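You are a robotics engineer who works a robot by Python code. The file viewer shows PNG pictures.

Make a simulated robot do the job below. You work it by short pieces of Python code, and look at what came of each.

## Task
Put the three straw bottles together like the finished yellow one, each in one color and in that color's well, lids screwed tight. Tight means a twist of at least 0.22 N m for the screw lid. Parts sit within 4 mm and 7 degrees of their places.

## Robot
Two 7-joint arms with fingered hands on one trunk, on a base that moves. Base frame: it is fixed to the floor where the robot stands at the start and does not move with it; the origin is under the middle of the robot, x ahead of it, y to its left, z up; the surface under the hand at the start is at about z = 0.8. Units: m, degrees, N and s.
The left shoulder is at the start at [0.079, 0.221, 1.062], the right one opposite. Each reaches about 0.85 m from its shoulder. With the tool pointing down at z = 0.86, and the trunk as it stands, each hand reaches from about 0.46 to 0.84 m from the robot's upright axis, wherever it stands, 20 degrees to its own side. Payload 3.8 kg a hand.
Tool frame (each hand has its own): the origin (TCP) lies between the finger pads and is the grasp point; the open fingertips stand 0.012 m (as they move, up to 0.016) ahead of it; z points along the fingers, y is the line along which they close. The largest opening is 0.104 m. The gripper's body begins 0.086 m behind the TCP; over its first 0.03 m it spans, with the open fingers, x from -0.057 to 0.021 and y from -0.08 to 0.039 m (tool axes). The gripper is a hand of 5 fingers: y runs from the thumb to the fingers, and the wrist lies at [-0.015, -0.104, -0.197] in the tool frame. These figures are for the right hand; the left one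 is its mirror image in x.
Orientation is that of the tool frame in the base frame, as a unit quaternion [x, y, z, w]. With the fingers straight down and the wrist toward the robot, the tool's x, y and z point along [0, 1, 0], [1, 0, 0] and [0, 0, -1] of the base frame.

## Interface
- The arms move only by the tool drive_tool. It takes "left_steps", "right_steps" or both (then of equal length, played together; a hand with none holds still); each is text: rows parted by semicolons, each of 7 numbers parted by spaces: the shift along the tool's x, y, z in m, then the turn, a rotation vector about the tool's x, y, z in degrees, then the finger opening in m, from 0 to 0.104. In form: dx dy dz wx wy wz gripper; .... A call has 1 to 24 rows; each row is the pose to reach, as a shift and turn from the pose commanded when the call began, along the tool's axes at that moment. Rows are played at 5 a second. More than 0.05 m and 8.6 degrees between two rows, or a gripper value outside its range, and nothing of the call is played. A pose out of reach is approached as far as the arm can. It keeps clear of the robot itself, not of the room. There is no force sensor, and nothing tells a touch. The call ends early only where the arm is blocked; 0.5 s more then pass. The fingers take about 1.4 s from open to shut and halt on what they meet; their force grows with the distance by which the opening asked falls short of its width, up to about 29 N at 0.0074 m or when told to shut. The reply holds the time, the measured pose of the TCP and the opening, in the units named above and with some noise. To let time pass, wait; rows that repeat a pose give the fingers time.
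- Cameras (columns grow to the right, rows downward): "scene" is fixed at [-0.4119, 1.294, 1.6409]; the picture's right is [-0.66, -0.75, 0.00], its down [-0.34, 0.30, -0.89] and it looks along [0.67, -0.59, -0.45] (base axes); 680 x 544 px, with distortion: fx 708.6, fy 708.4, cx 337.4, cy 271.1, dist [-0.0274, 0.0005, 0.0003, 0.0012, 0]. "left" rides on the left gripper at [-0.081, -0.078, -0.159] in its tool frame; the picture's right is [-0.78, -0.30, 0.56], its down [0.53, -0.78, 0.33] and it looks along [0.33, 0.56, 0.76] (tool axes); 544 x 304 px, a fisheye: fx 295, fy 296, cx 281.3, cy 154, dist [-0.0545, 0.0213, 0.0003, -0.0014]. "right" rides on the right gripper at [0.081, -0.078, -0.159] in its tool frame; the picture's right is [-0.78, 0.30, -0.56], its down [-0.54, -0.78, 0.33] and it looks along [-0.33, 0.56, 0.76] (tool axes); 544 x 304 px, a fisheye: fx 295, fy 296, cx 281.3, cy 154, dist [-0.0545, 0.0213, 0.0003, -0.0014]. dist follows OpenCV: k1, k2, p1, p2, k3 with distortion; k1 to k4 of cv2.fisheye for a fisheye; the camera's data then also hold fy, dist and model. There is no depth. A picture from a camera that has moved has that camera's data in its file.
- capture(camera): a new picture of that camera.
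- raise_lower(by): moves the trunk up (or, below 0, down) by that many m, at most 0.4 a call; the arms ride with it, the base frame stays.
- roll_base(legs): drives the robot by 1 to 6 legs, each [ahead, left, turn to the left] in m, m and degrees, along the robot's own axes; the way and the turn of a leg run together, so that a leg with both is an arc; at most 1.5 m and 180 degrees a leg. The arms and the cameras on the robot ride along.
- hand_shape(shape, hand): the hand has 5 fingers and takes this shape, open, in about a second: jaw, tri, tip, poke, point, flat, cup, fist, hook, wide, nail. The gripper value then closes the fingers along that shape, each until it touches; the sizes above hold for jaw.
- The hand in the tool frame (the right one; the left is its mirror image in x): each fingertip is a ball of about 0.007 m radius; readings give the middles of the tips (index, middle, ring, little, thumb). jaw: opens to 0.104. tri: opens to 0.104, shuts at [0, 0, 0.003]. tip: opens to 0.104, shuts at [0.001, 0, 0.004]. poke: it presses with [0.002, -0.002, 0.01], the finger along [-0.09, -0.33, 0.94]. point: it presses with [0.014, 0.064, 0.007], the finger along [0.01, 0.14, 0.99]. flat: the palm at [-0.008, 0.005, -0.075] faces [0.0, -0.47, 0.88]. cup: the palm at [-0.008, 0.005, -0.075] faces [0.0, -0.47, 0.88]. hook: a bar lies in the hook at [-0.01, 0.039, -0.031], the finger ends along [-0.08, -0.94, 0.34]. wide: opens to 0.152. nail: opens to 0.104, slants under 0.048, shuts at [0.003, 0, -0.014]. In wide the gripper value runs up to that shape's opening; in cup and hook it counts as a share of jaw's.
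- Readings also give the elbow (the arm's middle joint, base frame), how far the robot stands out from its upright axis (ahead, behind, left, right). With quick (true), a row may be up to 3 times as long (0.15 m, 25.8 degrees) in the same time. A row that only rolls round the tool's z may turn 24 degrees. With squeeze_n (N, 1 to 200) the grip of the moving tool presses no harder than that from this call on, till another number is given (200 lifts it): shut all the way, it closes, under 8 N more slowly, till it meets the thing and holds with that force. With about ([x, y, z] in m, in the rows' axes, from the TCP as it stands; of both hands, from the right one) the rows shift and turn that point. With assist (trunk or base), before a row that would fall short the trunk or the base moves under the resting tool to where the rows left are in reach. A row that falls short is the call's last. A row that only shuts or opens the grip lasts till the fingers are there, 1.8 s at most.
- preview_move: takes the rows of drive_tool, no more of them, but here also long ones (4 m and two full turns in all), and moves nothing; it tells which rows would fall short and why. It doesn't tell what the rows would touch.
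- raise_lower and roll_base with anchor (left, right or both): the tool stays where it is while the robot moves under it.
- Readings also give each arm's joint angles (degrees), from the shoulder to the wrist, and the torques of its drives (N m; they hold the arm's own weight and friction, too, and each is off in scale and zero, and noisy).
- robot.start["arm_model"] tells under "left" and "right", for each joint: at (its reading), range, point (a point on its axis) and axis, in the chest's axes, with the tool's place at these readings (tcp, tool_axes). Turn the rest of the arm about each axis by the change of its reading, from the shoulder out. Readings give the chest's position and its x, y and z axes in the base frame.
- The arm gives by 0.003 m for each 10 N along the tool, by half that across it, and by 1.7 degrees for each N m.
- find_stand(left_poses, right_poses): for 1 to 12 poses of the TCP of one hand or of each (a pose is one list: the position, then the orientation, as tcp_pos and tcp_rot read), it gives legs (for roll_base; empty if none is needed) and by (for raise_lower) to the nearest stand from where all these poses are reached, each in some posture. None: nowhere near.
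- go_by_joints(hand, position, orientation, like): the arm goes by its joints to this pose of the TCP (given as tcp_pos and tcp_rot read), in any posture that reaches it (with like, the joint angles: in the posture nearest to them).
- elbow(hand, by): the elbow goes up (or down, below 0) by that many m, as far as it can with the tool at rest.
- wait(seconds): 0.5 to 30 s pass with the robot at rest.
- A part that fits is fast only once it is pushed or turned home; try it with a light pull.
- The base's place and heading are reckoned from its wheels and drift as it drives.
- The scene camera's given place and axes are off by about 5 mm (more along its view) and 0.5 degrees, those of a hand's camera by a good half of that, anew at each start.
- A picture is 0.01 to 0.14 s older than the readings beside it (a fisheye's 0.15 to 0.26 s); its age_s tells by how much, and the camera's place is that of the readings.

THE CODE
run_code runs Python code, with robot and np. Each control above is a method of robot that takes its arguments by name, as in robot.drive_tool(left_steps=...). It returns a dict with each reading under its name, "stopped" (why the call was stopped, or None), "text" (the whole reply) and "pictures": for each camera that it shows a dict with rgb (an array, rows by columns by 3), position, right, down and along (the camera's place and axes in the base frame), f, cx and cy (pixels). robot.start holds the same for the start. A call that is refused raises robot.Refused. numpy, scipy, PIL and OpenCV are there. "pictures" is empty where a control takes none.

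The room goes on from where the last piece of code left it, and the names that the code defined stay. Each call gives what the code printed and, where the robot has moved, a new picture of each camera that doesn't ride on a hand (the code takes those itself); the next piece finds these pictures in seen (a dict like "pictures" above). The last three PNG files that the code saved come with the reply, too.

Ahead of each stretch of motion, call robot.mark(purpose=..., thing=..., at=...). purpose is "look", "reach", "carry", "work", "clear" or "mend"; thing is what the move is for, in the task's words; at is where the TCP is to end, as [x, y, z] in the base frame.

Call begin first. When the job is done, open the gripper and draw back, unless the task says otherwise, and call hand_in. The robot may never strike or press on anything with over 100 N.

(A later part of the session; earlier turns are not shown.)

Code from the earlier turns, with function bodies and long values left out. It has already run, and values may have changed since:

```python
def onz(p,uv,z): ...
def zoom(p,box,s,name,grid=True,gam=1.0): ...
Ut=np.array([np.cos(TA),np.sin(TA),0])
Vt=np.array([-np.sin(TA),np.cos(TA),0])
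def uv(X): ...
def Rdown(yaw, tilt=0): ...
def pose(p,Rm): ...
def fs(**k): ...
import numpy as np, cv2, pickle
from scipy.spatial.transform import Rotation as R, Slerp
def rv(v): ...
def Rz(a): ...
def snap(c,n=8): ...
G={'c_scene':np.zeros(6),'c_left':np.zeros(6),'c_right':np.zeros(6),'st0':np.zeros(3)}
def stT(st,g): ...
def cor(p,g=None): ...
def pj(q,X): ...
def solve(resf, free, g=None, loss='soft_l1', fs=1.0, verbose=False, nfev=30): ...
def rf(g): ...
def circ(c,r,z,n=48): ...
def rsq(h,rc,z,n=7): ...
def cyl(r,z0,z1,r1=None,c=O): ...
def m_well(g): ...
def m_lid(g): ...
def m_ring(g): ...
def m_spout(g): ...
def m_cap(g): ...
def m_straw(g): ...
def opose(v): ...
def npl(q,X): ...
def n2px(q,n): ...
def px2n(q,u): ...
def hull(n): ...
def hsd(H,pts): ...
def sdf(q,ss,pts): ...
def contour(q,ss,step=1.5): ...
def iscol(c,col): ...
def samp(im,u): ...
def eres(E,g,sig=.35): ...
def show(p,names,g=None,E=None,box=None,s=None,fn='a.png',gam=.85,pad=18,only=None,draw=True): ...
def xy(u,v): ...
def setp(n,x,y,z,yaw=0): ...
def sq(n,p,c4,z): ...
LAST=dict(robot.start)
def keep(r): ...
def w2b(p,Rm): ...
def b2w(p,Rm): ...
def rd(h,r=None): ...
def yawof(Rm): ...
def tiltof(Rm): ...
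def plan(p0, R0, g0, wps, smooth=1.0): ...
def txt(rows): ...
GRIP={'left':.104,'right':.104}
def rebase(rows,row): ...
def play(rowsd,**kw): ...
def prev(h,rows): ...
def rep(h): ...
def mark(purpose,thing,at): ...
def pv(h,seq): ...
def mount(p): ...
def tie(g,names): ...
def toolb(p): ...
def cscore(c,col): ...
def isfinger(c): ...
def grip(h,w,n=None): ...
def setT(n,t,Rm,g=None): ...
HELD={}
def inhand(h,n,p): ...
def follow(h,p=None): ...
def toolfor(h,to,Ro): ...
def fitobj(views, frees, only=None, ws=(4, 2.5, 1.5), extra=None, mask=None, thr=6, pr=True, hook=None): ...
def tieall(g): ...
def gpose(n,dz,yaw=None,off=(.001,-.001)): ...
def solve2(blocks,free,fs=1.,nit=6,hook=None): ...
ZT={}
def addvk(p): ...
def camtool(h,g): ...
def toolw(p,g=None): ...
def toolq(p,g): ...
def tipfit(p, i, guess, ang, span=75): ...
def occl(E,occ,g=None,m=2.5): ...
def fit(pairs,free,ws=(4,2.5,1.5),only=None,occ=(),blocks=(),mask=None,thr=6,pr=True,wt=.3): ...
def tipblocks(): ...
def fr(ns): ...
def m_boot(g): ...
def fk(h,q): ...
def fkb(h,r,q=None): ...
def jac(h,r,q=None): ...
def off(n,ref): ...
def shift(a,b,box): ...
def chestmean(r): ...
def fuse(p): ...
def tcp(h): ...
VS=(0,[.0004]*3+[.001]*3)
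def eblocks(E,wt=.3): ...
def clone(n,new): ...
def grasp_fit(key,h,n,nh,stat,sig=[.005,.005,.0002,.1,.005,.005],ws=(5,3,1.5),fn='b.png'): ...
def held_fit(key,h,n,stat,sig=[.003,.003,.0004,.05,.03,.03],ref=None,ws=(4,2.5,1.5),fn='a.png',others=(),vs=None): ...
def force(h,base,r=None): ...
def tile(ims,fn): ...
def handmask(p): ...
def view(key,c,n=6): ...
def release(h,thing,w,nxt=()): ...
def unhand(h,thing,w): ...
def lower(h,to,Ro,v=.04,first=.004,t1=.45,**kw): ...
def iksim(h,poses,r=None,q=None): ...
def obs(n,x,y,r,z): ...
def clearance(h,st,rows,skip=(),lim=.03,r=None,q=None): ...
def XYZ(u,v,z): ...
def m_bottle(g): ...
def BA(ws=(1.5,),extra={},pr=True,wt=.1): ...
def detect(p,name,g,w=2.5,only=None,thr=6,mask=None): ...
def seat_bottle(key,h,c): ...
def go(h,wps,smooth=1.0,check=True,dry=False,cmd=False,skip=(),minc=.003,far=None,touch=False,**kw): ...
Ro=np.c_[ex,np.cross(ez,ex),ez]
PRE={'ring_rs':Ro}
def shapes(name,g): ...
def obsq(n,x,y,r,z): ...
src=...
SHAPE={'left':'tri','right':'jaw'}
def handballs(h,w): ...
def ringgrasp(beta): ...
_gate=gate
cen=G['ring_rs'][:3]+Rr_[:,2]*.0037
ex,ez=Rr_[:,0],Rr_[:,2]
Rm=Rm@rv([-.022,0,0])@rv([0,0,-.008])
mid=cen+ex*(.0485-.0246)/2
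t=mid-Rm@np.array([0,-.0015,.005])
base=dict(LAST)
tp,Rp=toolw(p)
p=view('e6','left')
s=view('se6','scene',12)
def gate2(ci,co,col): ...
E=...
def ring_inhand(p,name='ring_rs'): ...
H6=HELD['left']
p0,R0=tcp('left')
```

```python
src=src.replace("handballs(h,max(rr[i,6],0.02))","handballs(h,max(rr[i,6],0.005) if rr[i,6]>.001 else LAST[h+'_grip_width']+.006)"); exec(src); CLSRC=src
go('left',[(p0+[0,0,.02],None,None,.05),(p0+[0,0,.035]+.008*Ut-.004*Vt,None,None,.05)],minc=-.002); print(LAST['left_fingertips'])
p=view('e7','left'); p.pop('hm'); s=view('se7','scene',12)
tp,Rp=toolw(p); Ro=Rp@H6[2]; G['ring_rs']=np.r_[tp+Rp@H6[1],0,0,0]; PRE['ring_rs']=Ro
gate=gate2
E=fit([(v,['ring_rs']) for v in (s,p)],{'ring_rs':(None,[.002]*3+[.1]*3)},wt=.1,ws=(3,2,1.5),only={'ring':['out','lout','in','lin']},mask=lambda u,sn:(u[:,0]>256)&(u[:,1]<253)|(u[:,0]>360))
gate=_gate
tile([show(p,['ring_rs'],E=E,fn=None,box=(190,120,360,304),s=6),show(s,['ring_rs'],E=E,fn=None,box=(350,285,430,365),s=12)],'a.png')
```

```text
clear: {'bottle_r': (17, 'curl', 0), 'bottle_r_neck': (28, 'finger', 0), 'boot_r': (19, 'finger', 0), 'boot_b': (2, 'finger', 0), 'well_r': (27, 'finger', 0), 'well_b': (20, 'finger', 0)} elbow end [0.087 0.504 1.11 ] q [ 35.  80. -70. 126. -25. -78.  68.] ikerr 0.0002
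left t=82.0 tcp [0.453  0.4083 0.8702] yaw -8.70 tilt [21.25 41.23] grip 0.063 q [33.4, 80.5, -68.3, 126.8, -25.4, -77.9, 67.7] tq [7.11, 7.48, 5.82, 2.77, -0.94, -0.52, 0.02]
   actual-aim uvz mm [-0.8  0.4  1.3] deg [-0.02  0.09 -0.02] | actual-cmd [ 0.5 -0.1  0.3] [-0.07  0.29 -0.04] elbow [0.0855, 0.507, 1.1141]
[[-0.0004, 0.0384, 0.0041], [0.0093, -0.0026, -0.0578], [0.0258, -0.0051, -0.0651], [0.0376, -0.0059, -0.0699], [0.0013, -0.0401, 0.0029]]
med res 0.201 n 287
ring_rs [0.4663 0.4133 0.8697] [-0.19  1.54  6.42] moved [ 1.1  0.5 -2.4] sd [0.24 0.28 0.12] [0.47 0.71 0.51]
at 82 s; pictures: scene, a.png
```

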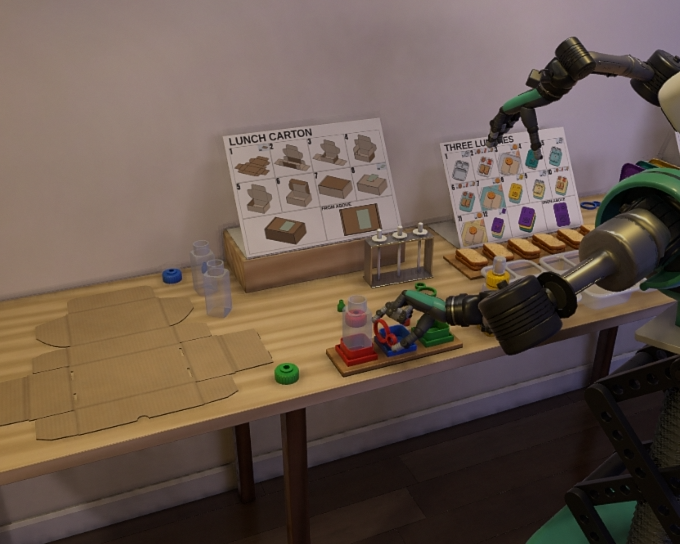

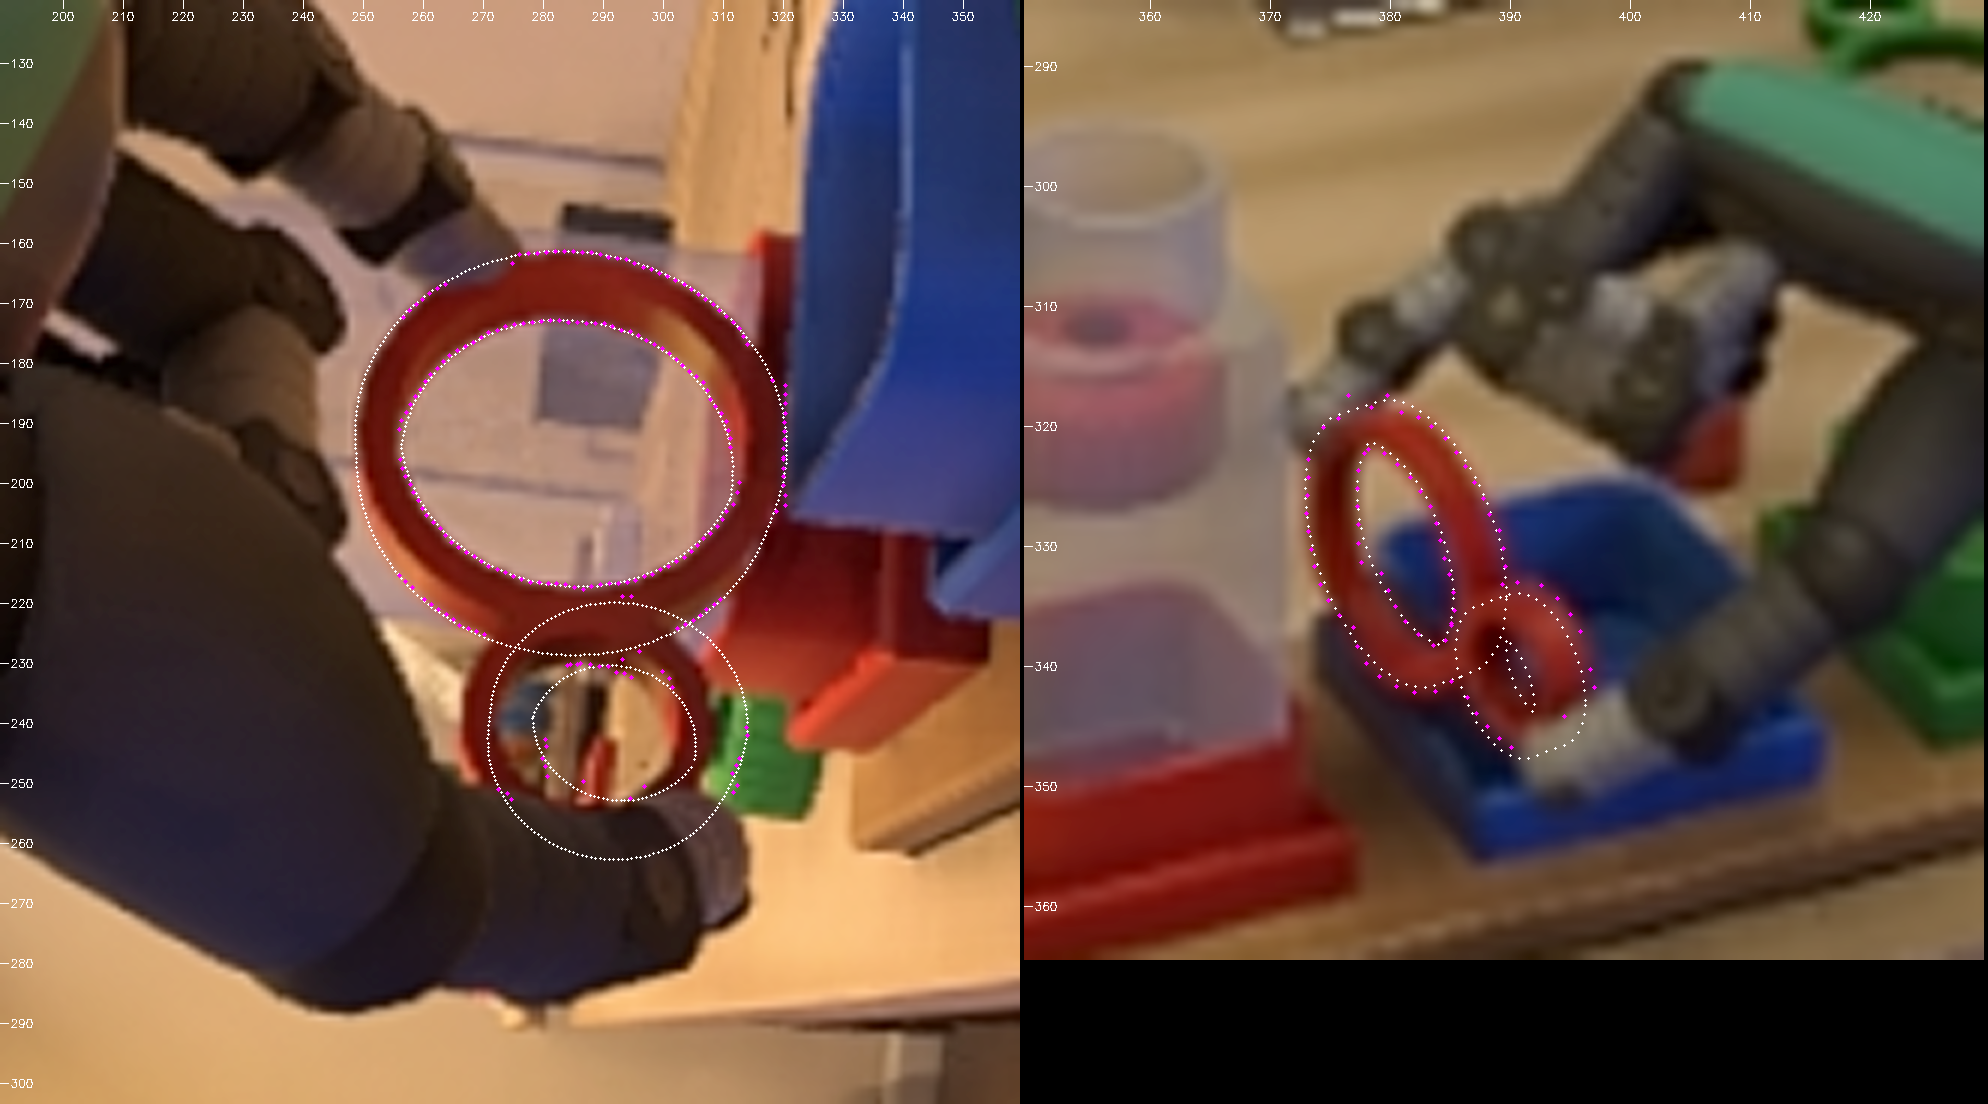

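```python
p0,R0=tcp('left'); cin=np.array([-.002,.011,.0055]); n_in=np.array([.6334,0,.7738]); c0=p0+R0@cin
def frame(y,n):
    y=y/np.linalg.norm(y); n=n-y*(n@y); n/=np.linalg.norm(n); return np.c_[y,n,np.cross(y,n)]
R1=frame(Ut,Vt*np.sin(np.radians(25))-np.array([0,0,1])*np.cos(np.radians(25)))@frame(np.array([0,1.,0]),n_in).T
print(np.degrees(R.from_matrix(R0.T@R1).magnitude()),uv(R1[:,2]))
sl=Slerp([0,1],R.from_matrix([R0,R1])); Rf=lambda f:sl(f).as_matrix()
cs=[(c0+.03*Ut-.008*Vt+[0,0,.014],.2),(XYZ(.43,.48,.885),.55),(XYZ(.51,.435,.845),.88),(XYZ(.52,.43,.8165),1)]
wps=[(c-Rf(f)@cin,Rf(f),None,.22,41) for c,f in cs]
obs('lid_r',*G['lid_r'][:2],.025,.826); obs('spout_r',*G['spout_r'][:2],.01,.827); obs('spout_g',*G['spout_g'][:2],.01,.827); obs('lid_g',*G['lid_g'][:2],.025,.826)
go('left',wps,smooth=.6,dry=True,far=False)
```

```text
70.70394990492908 [-0.    -0.247 -0.969]
   clear: {'rack5': (27, 'finger', 10), 'bottle_r': (23, 'curl', 1), 'bottle_r_neck': (19, 'curl', 2), 'boot_b': (25, 'thumb', 2)} elbow end [0.226 0.42  1.063] q [ 62.  48. -63.  71.  85. -46.  -2.] ikerr 0.0001
10 rows: every row is in reach
at 82 s; pictures: scene
```

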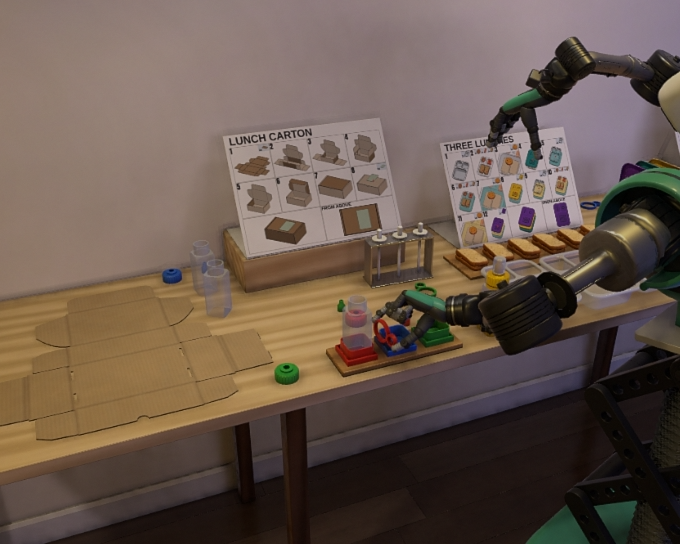

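```python
rows=plan(p0,R0,0,wps,.6); d=np.vstack([np.zeros(7),rows])
print(max(np.linalg.norm(np.diff(d[:,:3],axis=0),axis=1)),max(np.degrees((R.from_rotvec(np.radians(d[:-1,3:6])).inv()*R.from_rotvec(np.radians(d[1:,3:6]))).magnitude())))
mark('mend','red ring',wps[-1][0])
go('left',wps,smooth=.6,far=False,check=False,squeeze_n=2.5); print(LAST['left_fingertips'])
p=view('e8','left',2)
grip('left',.092)
p2=view('e9','left')
tile([zoom(p,(190,120,380,304),4,None),zoom(p2,(190,120,380,304),4,None)],'a.png')
```

```text
0.035137083541440704 8.300394990492919
left t=84.5 tcp [0.6195 0.2486 0.8221] yaw -18.68 tilt [ -4.31 -13.46] grip 0.0634 q [58.6, 47.3, -58.0, 71.4, 81.9, -47.4, -2.6] tq [14.9, 4.07, 6.59, 2.88, 0.13, 0.85, 0.01]
   actual-aim uvz mm [-0.4 -0.9  0.7] deg [ 0.02 -0.23 -0.18] | actual-cmd [-0.3 -1.2  0.3] [-0.03 -0.05 -0.2 ] elbow [0.2218, 0.4192, 1.057]
[[-0.0004, 0.0384, 0.0041], [0.0092, -0.0031, -0.0535], [0.0255, -0.0063, -0.0602], [0.036, -0.0067, -0.0669], [0.0013, -0.0401, 0.0029]]
left t=85.9 tcp [0.6194 0.2495 0.8221] yaw -18.56 tilt [ -4.21 -13.42] grip 0.0926 q [58.6, 47.5, -58.0, 71.6, 81.7, -47.3, -2.4] tq [15.32, 3.75, 6.82, 2.73, 0.23, 0.76, -0.02]
[[-0.0009, 0.0531, 0.0037], [0.009, -0.0027, -0.0486], [0.0251, -0.0072, -0.0548], [0.0356, -0.008, -0.0623], [0.0014, -0.0549, 0.0032]]
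at 86 s; pictures: scene, a.png
```

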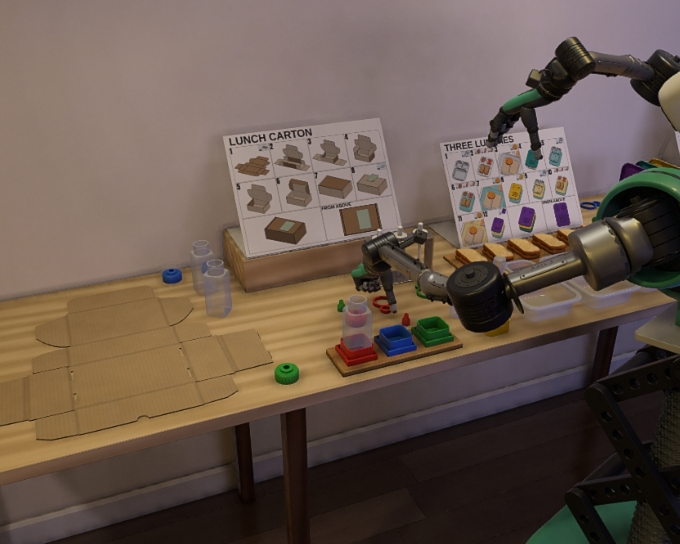

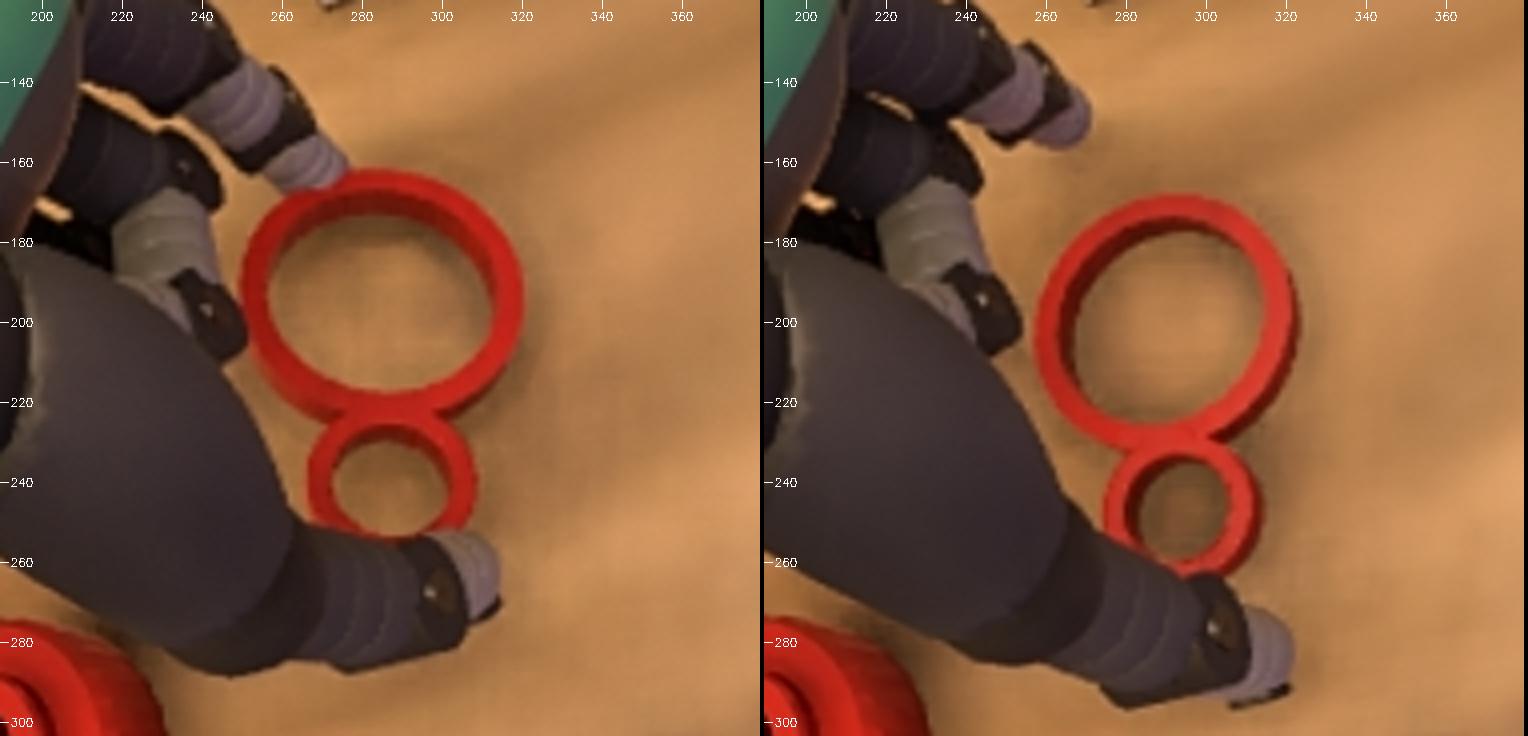

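```python
p=p2; q=cor(p); a=onz(q,(290.3,200.5),.804); b_=onz(q,(293.5,247),.804); setp('ring_r2',a[0],a[1],.8002,np.degrees(np.arctan2(*(b_-a)[1::-1]))); ZT['ring_r2']='zt'
E=fit([(p,['ring_r2','ring_g','lid_r','cap_1'])],{p['vk']:VS,**fr(['ring_r2'])},wt=.1); print(uv(G['ring_r2'][:3]))
def ringpose(n,yaw,h='left',dz=.0062):
    Rm=Rdown(yaw)@rv([np.radians(-1.5),0,0]); return G[n][:3]+[0,0,dz]-Rm@np.array([.0003 if h=='left' else -.0003,-.003,.0034]),Rm
ya=np.degrees(G['ring_r2'][3])-180+55; t,Rm=ringpose('ring_r2',ya); print(ya,[(t+Rm@x)[2]-.8002 for x in ([0,.024,.0043],[0,-.0326,.0027])])
p0,R0=tcp('left'); mark('mend','red ring',t)
go('left',[(p0+[0,0,.02],None,None,.1),(t+[0,0,.04],Rm,.1,.1)])
r=keep(robot.hand_shape(shape='tri',hand='left')); SHAPE['left']='tri'; GRIP['left']=.104
go('left',[(t+[0,0,.008],Rm,.062,.04)]); print(LAST['left_fingertips'])
p=view('f1','left'); E=fit([(p,['ring_r2','ring_g','lid_r','spout_r','spout_g'])],{p['vk']:VS,**fr(['ring_r2'])},wt=.1); im=show(p,['ring_r2'],E=E,pad=40)
```

```text
med res 0.159 n 898
v_e9 [0.4 0.1 0.1] [ 0.03  0.05 -0.04] sd [0.2 0.2 0.2] [0.04 0.05 0.03]
ring_r2 [0.6293 0.2439 0.8002] [147.74   0.     0.  ] moved [0.7 0.7 0. ] sd [0.13 0.13 0.  ] [0.28 0.   0.  ]
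[0.5194 0.431  0.8002]
22.736667937066017 [np.float64(0.006043255740790898), np.float64(0.0061610921865261625)]
   clear: {'rack5': (25, 'finger', 3), 'spout_r': (22, 'thumb', 0)} elbow end [0.245 0.389 1.046] q [ 61.  40. -60.  84.  29. -73.  64.] ikerr 0.0001
left t=88.2 tcp [0.6319 0.2446 0.85  ] yaw 22.71 tilt [1.13 0.45] grip 0.0976 q [66.0, 42.1, -67.6, 84.3, 33.1, -71.3, 67.1] tq [16.27, 1.47, 7.05, 2.33, -0.58, 0.41, -0.05]
   actual-aim uvz mm [-0.1 -0.2  0.1] deg [-0.2   0.2  -0.03] | actual-cmd [-0.3  0.3  0.5] [-0.07  0.12 -0.04] elbow [0.2501, 0.396, 1.0626]
   clear: {} elbow end [0.248 0.389 1.052] q [ 63.  40. -68.  81.  30. -68.  68.] ikerr 0.0001
left t=92.7 tcp [0.6325 0.2453 0.8173] yaw 22.68 tilt [1.83 0.46] grip 0.0636 q [63.2, 40.9, -68.3, 81.6, 30.1, -67.3, 68.6] tq [15.93, 2.09, 6.86, 2.61, -0.65, 0.31, 0.01]
   actual-aim uvz mm [ 0.2  0.7 -0.6] deg [ 0.03 -0.46 -0.07] | actual-cmd [ 0.3  0.2 -0.4] [-0.   -0.38 -0.17] elbow [0.2487, 0.3924, 1.0508]
[[-0.0077, 0.0381, 0.0033], [0.0089, 0.0382, 0.0046], [0.0249, -0.0065, -0.0565], [0.0364, -0.0081, -0.0617], [-0.0002, -0.0387, 0.0026]]
med res 0.168 n 837
v_f1 [ 1.   0.3 -0.2] [-0.05  0.02  0.01] sd [0.2 0.2 0.2] [0.05 0.05 0.05]
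ring_r2 [0.6292 0.244  0.8002] [147.84   0.     0.  ] moved [-0.1  0.1  0. ] sd [0.15 0.16 0.  ] [3.64 0.   0.  ]
at 93 s; pictures: scene, a.png
```

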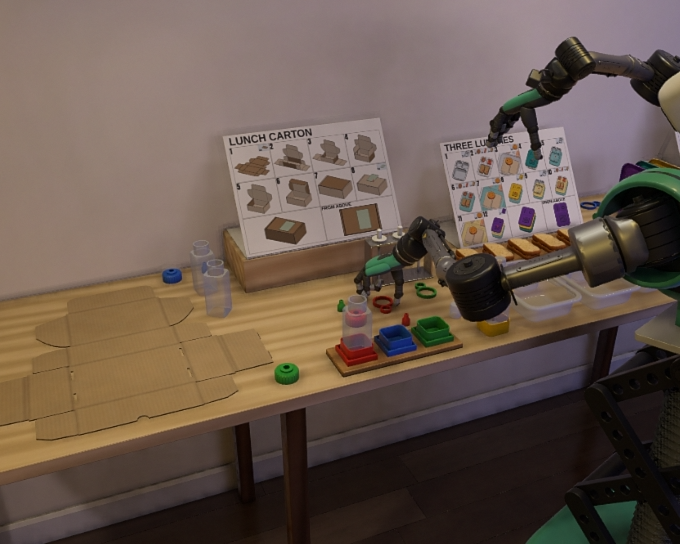

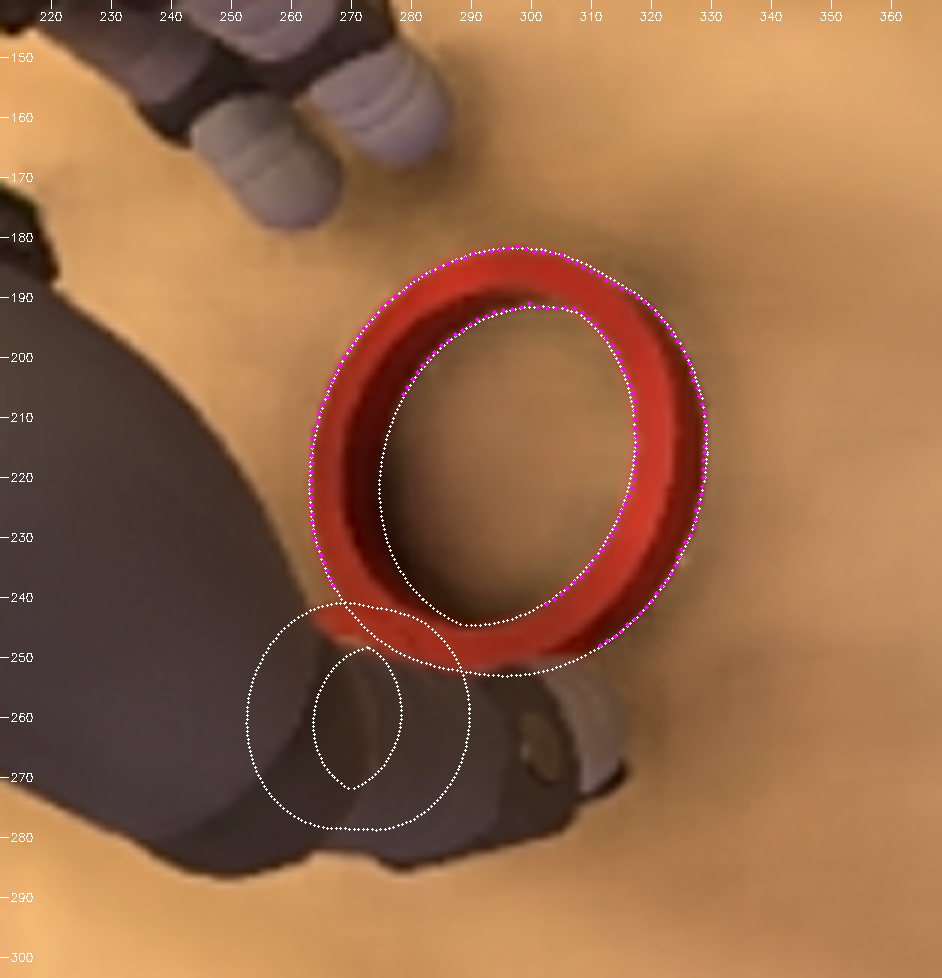

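```python
t,Rm=ringpose('ring_r2',ya,dz=.0055); base=dict(LAST)
go('left',[(t,Rm,None,.015)],touch=True); force('left',base); print(LAST['left_fingertips'])
tp,Rp=tcp('left'); print('tip heights mm',[round(((tp+Rp@x)[2]-.8002)*1e3,1) for x in np.array(LAST['left_fingertips'])[[0,1,4]]])
```

```text
clear: {} elbow end [0.248 0.388 1.049] q [ 63.  40. -68.  80.  30. -67.  69.] ikerr 0.0000
left t=94.2 tcp [0.6313 0.2441 0.8125] yaw 23.07 tilt [1.2  0.45] grip 0.0603 q [62.9, 40.2, -68.3, 80.7, 30.1, -67.5, 68.7] tq [13.62, 1.62, 5.34, 2.02, -0.26, 0.16, 0.0]
   actual-aim uvz mm [-0.4 -1.   3.3] deg [-0.19  0.13  0.33] | actual-cmd [ 0.8 -0.2  2.8] [-0.16 -0.16  0.21] elbow [0.2504, 0.3903, 1.0489]
dtq [-2.31 -0.47 -1.52 -0.59  0.39 -0.15 -0.01] F uvz [-0.3  0.3  4.2] M uvz [-0.   -0.01 -0.02]
[[-0.0077, 0.0381, 0.0033], [0.0089, 0.0382, 0.0046], [0.0251, -0.0066, -0.0549], [0.0364, -0.0081, -0.0617], [0.0004, -0.0388, 0.0015]]
tip heights mm [np.float64(9.8), np.float64(8.5), np.float64(9.9)]
at 94 s; pictures: scene
```

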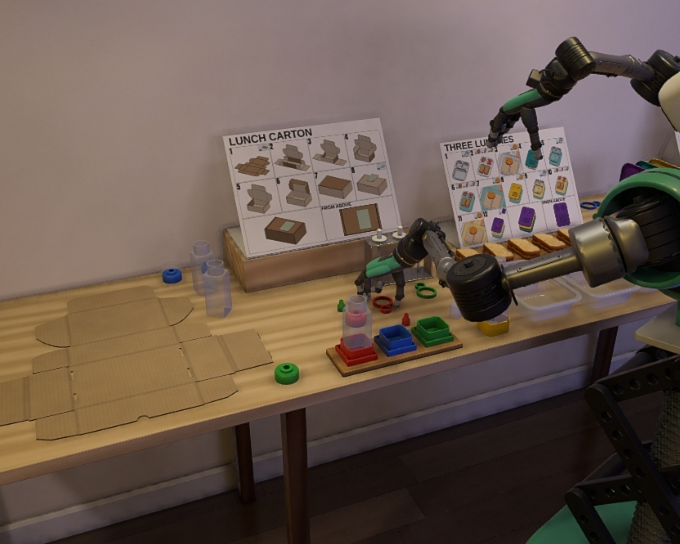

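```python
g=G['ring_r2']; ya=np.degrees(g[3])-90; Rm=Rdown(ya); wc=g[:3]+Rz(np.degrees(g[3]))@[.027,0,0]
mark('mend','red ring',wc+[0,0,0]); p0,R0=tcp('left')
go('left',[(p0+[0,0,.014],None,None,.08),(wc+[0,0,.034],Rm,.09,.1)],far=False)
r=keep(robot.hand_shape(shape='nail',hand='left')); SHAPE['left']='nail'; GRIP['left']=.104; print(LAST['left_fingertips'])
go('left',[(wc+[0,0,.02],Rm,.042,.015)]); print(LAST['left_fingertips'])
p=view('f2','left'); s=view('sf2','scene',12); tile([zoom(p,(190,120,400,304),5,None,gam=.7),zoom(s,(350,240,430,320),11,None,gam=.7)],'a.png')
```

```text
clear: {'lid_r': (16, 'finger', 8)} elbow end [0.267 0.363 1.053] q [ 66.  34. -68.  78.  28. -93.  96.] ikerr 0.0001
left t=96.2 tcp [0.6048 0.2578 0.8308] yaw 57.87 tilt [ 0.13 -0.04] grip 0.0914 q [63.6, 34.2, -65.1, 78.9, 26.0, -93.5, 95.8] tq [16.67, 1.07, 6.19, 2.52, -0.64, -0.12, -0.02]
   actual-aim uvz mm [-1.2 -1.  -3.4] deg [ 0.   -0.14  0.02] | actual-cmd [-0.5 -1.2 -0.7] [-0.16 -0.3   0.23] elbow [0.2653, 0.3629, 1.0463]
[[0.0005, 0.057, 0.0032], [0.0085, -0.003, -0.0446], [0.0251, -0.0066, -0.0549], [0.0364, -0.0081, -0.0617], [0.0001, -0.0592, 0.002]]
   clear: {'lid_r': (26, 'finger', 1), 'spout_g': (26, 'finger', 1)} elbow end [0.264 0.359 1.042] q [ 63.  33. -65.  77.  25. -92.  96.] ikerr 0.0003
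left t=104.0 tcp [0.6062 0.2602 0.8215] yaw 57.77 tilt [0.07 0.03] grip 0.0423 q [63.0, 33.7, -65.3, 77.4, 25.5, -92.1, 95.8] tq [16.5, 1.82, 6.08, 2.84, -0.73, -0.07, -0.02]
   actual-aim uvz mm [-0.7  1.7  1.2] deg [ 0.05 -0.06 -0.07] | actual-cmd [-0.7  0.6  0.7] [-0.03 -0.17 -0.02] elbow [0.2635, 0.3635, 1.0424]
[[-0.0014, 0.0281, -0.0142], [0.0098, -0.0042, -0.0481], [0.0251, -0.0066, -0.0549], [0.0358, -0.0076, -0.0614], [-0.0011, -0.0284, -0.015]]
at 104 s; pictures: scene, a.png
```

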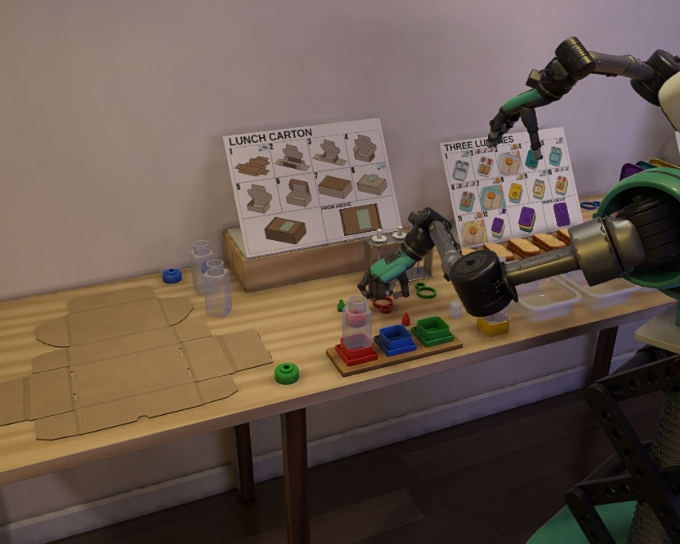

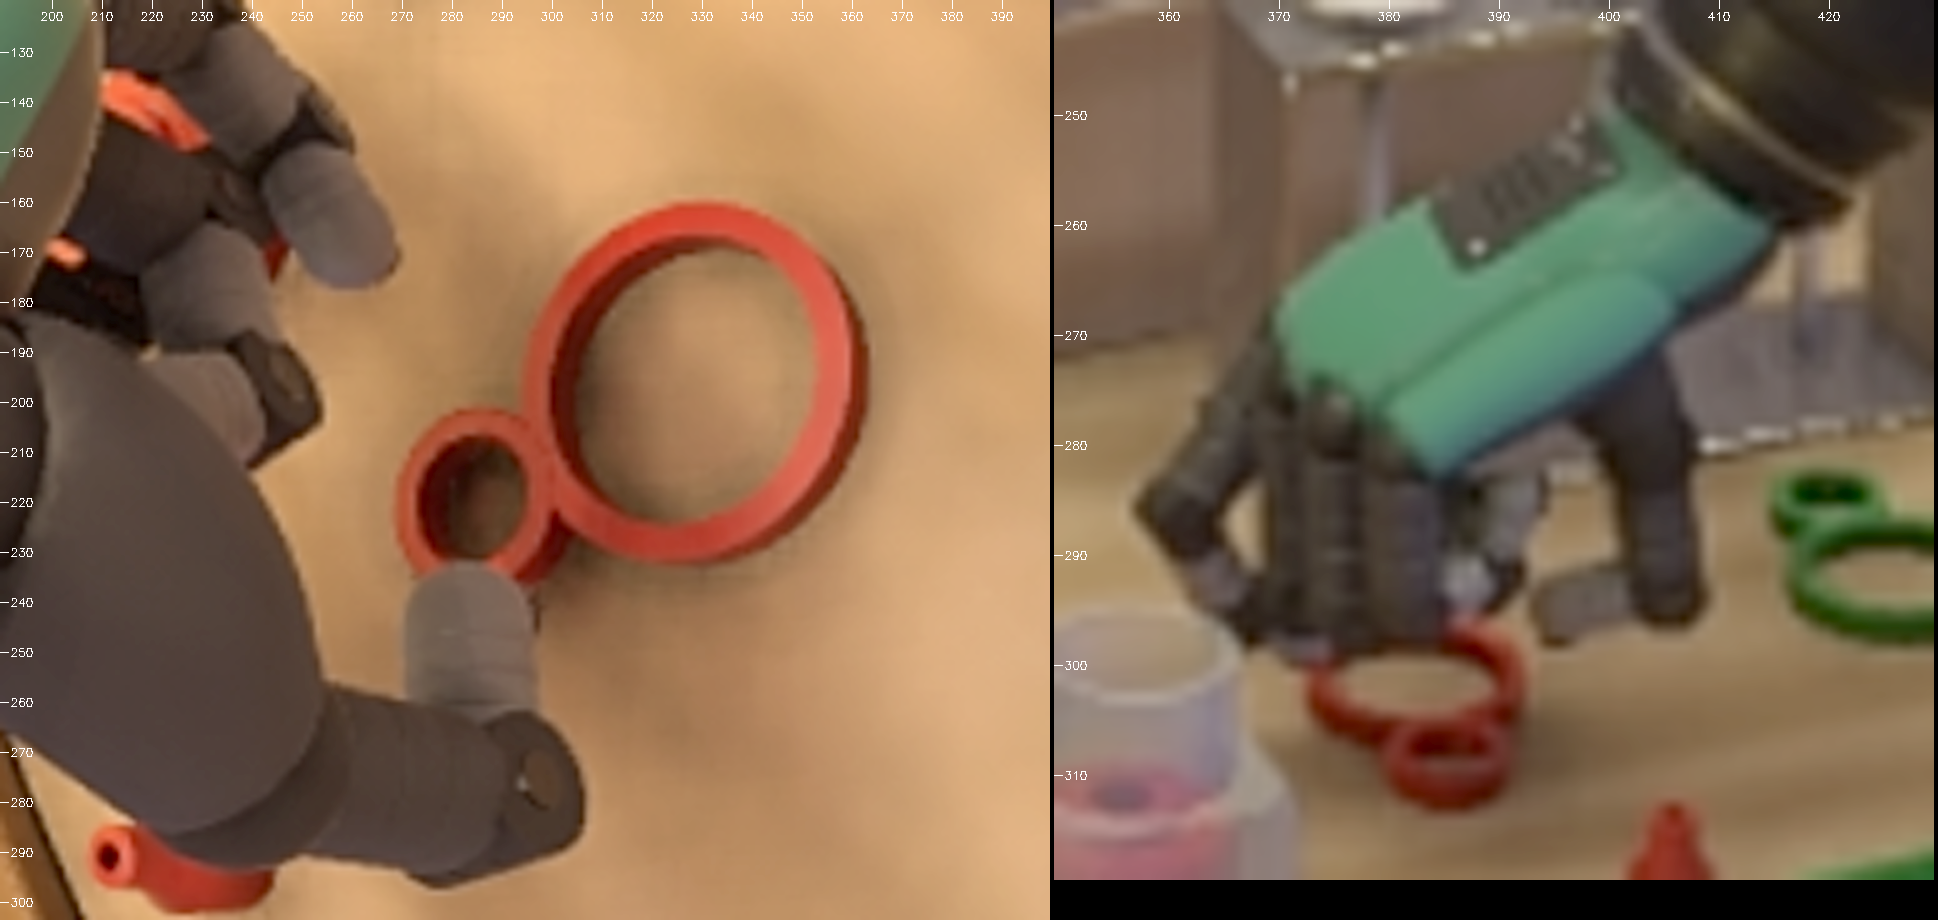

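```python
p.pop('hm'); E=fit([(p,['ring_r2','spout_g','ring_g','spout_r'])],{p['vk']:VS,'ring_r2':(None,[.0005,.0005,0,.02,0,0])},wt=.1)
g=G['ring_r2']; Rm=Rdown(np.degrees(g[3])-90); t=g[:3]+Rz(np.degrees(g[3]))@[.0278,0,0]+[0,0,-.0072]; base=dict(LAST)
go('left',[(t+[0,0,.012],Rm,None,.04),(t,Rm,None,.025)],touch=True); force('left',base); print(LAST['left_fingertips'])
tp,Rp=tcp('left'); print('tip heights mm',[round(((tp+Rp@x)[2]-.8002)*1e3,1) for x in np.array(LAST['left_fingertips'])[[0,4]]])
p=view('f3','left'); s=view('sf3','scene',12); tile([zoom(p,(190,120,400,304),5,None,gam=.7),zoom(s,(350,250,430,330),11,None,gam=.7)],'a.png')
```

```text
med res 0.141 n 501
v_f2 [ 1.5  0.1 -0.6] [-0.08 -0.07  0.03] sd [0.2 0.2 0.2] [0.05 0.05 0.04]
ring_r2 [0.6291 0.2443 0.8002] [147.44   0.     0.  ] moved [-0.   0.3  0. ] sd [0.13 0.15 0.  ] [0.39 0.   0.  ]
   clear: {'lid_r': (11, 'curl', 7)} elbow end [0.261 0.354 1.033] q [ 61.  32. -66.  74.  24. -89.  96.] ikerr 0.0005
left t=105.5 tcp [0.6043 0.2589 0.7935] yaw 57.73 tilt [-0.32  0.4 ] grip 0.0421 q [61.1, 32.2, -66.1, 74.6, 23.9, -89.6, 96.6] tq [14.92, 1.3, 5.39, 2.74, -0.62, 0.07, 0.04]
   actual-aim uvz mm [-1.2 -0.8  0.4] deg [0.28 0.43 0.29] | actual-cmd [0.3 0.2 0.2] [0.28 0.22 0.23] elbow [0.2628, 0.3538, 1.0326]
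dtq [-1.58 -0.52 -0.69 -0.1   0.11  0.14  0.06] F uvz [-0.8  0.1  2.6] M uvz [-0.09  0.05 -0.04]
[[-0.0014, 0.0281, -0.0142], [0.0098, -0.0042, -0.0481], [0.0251, -0.0066, -0.0549], [0.0358, -0.0076, -0.0614], [-0.0011, -0.0284, -0.015]]
tip heights mm [np.float64(7.5), np.float64(8.2)]
at 106 s; pictures: scene, a.png
```

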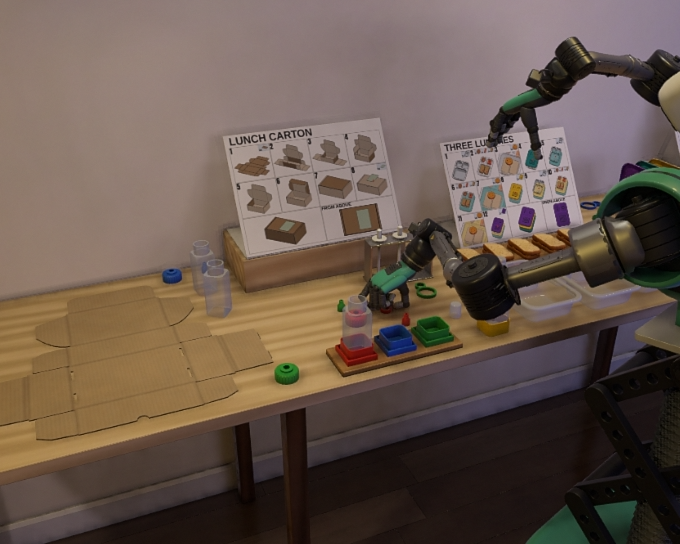

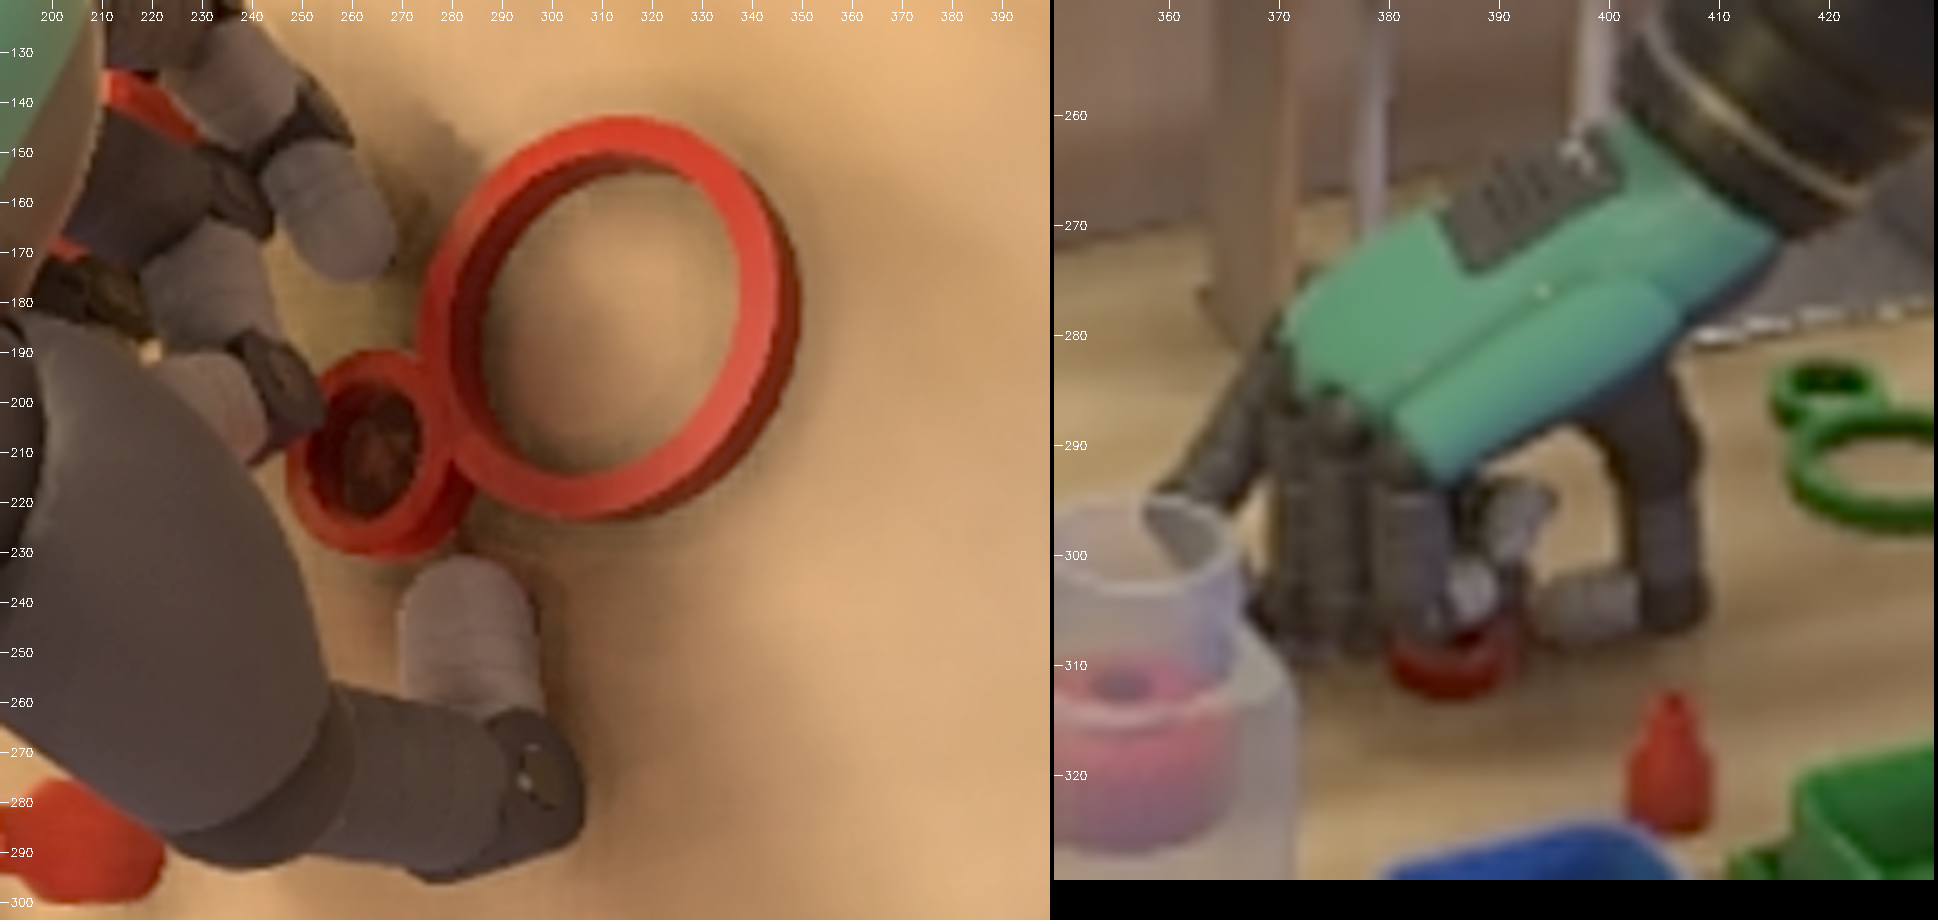

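```python
grip('left',0,5); force('left',base)
p1=view('f4','left'); p1.pop('hm')
p0,R0=tcp('left'); go('left',[(p0+[0,0,.016],None,None,.035)]); print(LAST['left_fingertips'])
p=view('f5','left'); p.pop('hm'); s=view('sf5','scene',12)
tile([zoom(p1,(210,120,380,290),5,None,gam=.7),zoom(p,(210,120,380,290),5,None,gam=.7)],'a.png'); zoom(s,(350,250,430,330),11,'b.png',gam=.7)
```

```text
left t=106.8 tcp [0.6043 0.2588 0.7939] yaw 57.75 tilt [-0.26  0.36] grip 0.0165 q [61.1, 32.2, -66.0, 74.6, 23.9, -89.6, 96.6] tq [15.12, 1.65, 5.33, 2.93, -0.38, -0.13, -0.05]
[[-0.0028, 0.013, -0.0136], [0.0098, -0.0042, -0.0481], [0.0251, -0.0066, -0.0549], [0.0358, -0.0076, -0.0614], [-0.0018, -0.0177, -0.0146]]
dtq [-1.38 -0.17 -0.75  0.09  0.35 -0.06 -0.03] F uvz [0.7 0.8 1.8] M uvz [-0.01  0.02 -0.  ]
   clear: {'lid_r': (13, 'curl', 0)} elbow end [0.263 0.357 1.039] q [ 62.  33. -66.  76.  25. -91.  96.] ikerr 0.0000
left t=108.1 tcp [0.6044 0.2589 0.8081] yaw 57.72 tilt [-0.29  0.3 ] grip 0.0144 q [61.9, 32.8, -65.3, 76.1, 24.4, -91.3, 95.9] tq [16.48, 1.63, 5.91, 2.64, -0.72, -0.07, -0.02]
   actual-aim uvz mm [ 0.   0.1 -1.8] deg [-0.07  0.01 -0.02] | actual-cmd [ 0.4  0.1 -1.2] [0.18 0.16 0.23] elbow [0.2623, 0.3545, 1.0369]
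[[-0.0031, 0.0137, -0.0131], [0.0089, -0.0032, -0.0557], [0.0252, -0.0064, -0.0639], [0.0355, -0.0074, -0.0684], [-0.0028, -0.0174, -0.0144]]
at 108 s; pictures: scene, a.png, b.png
```

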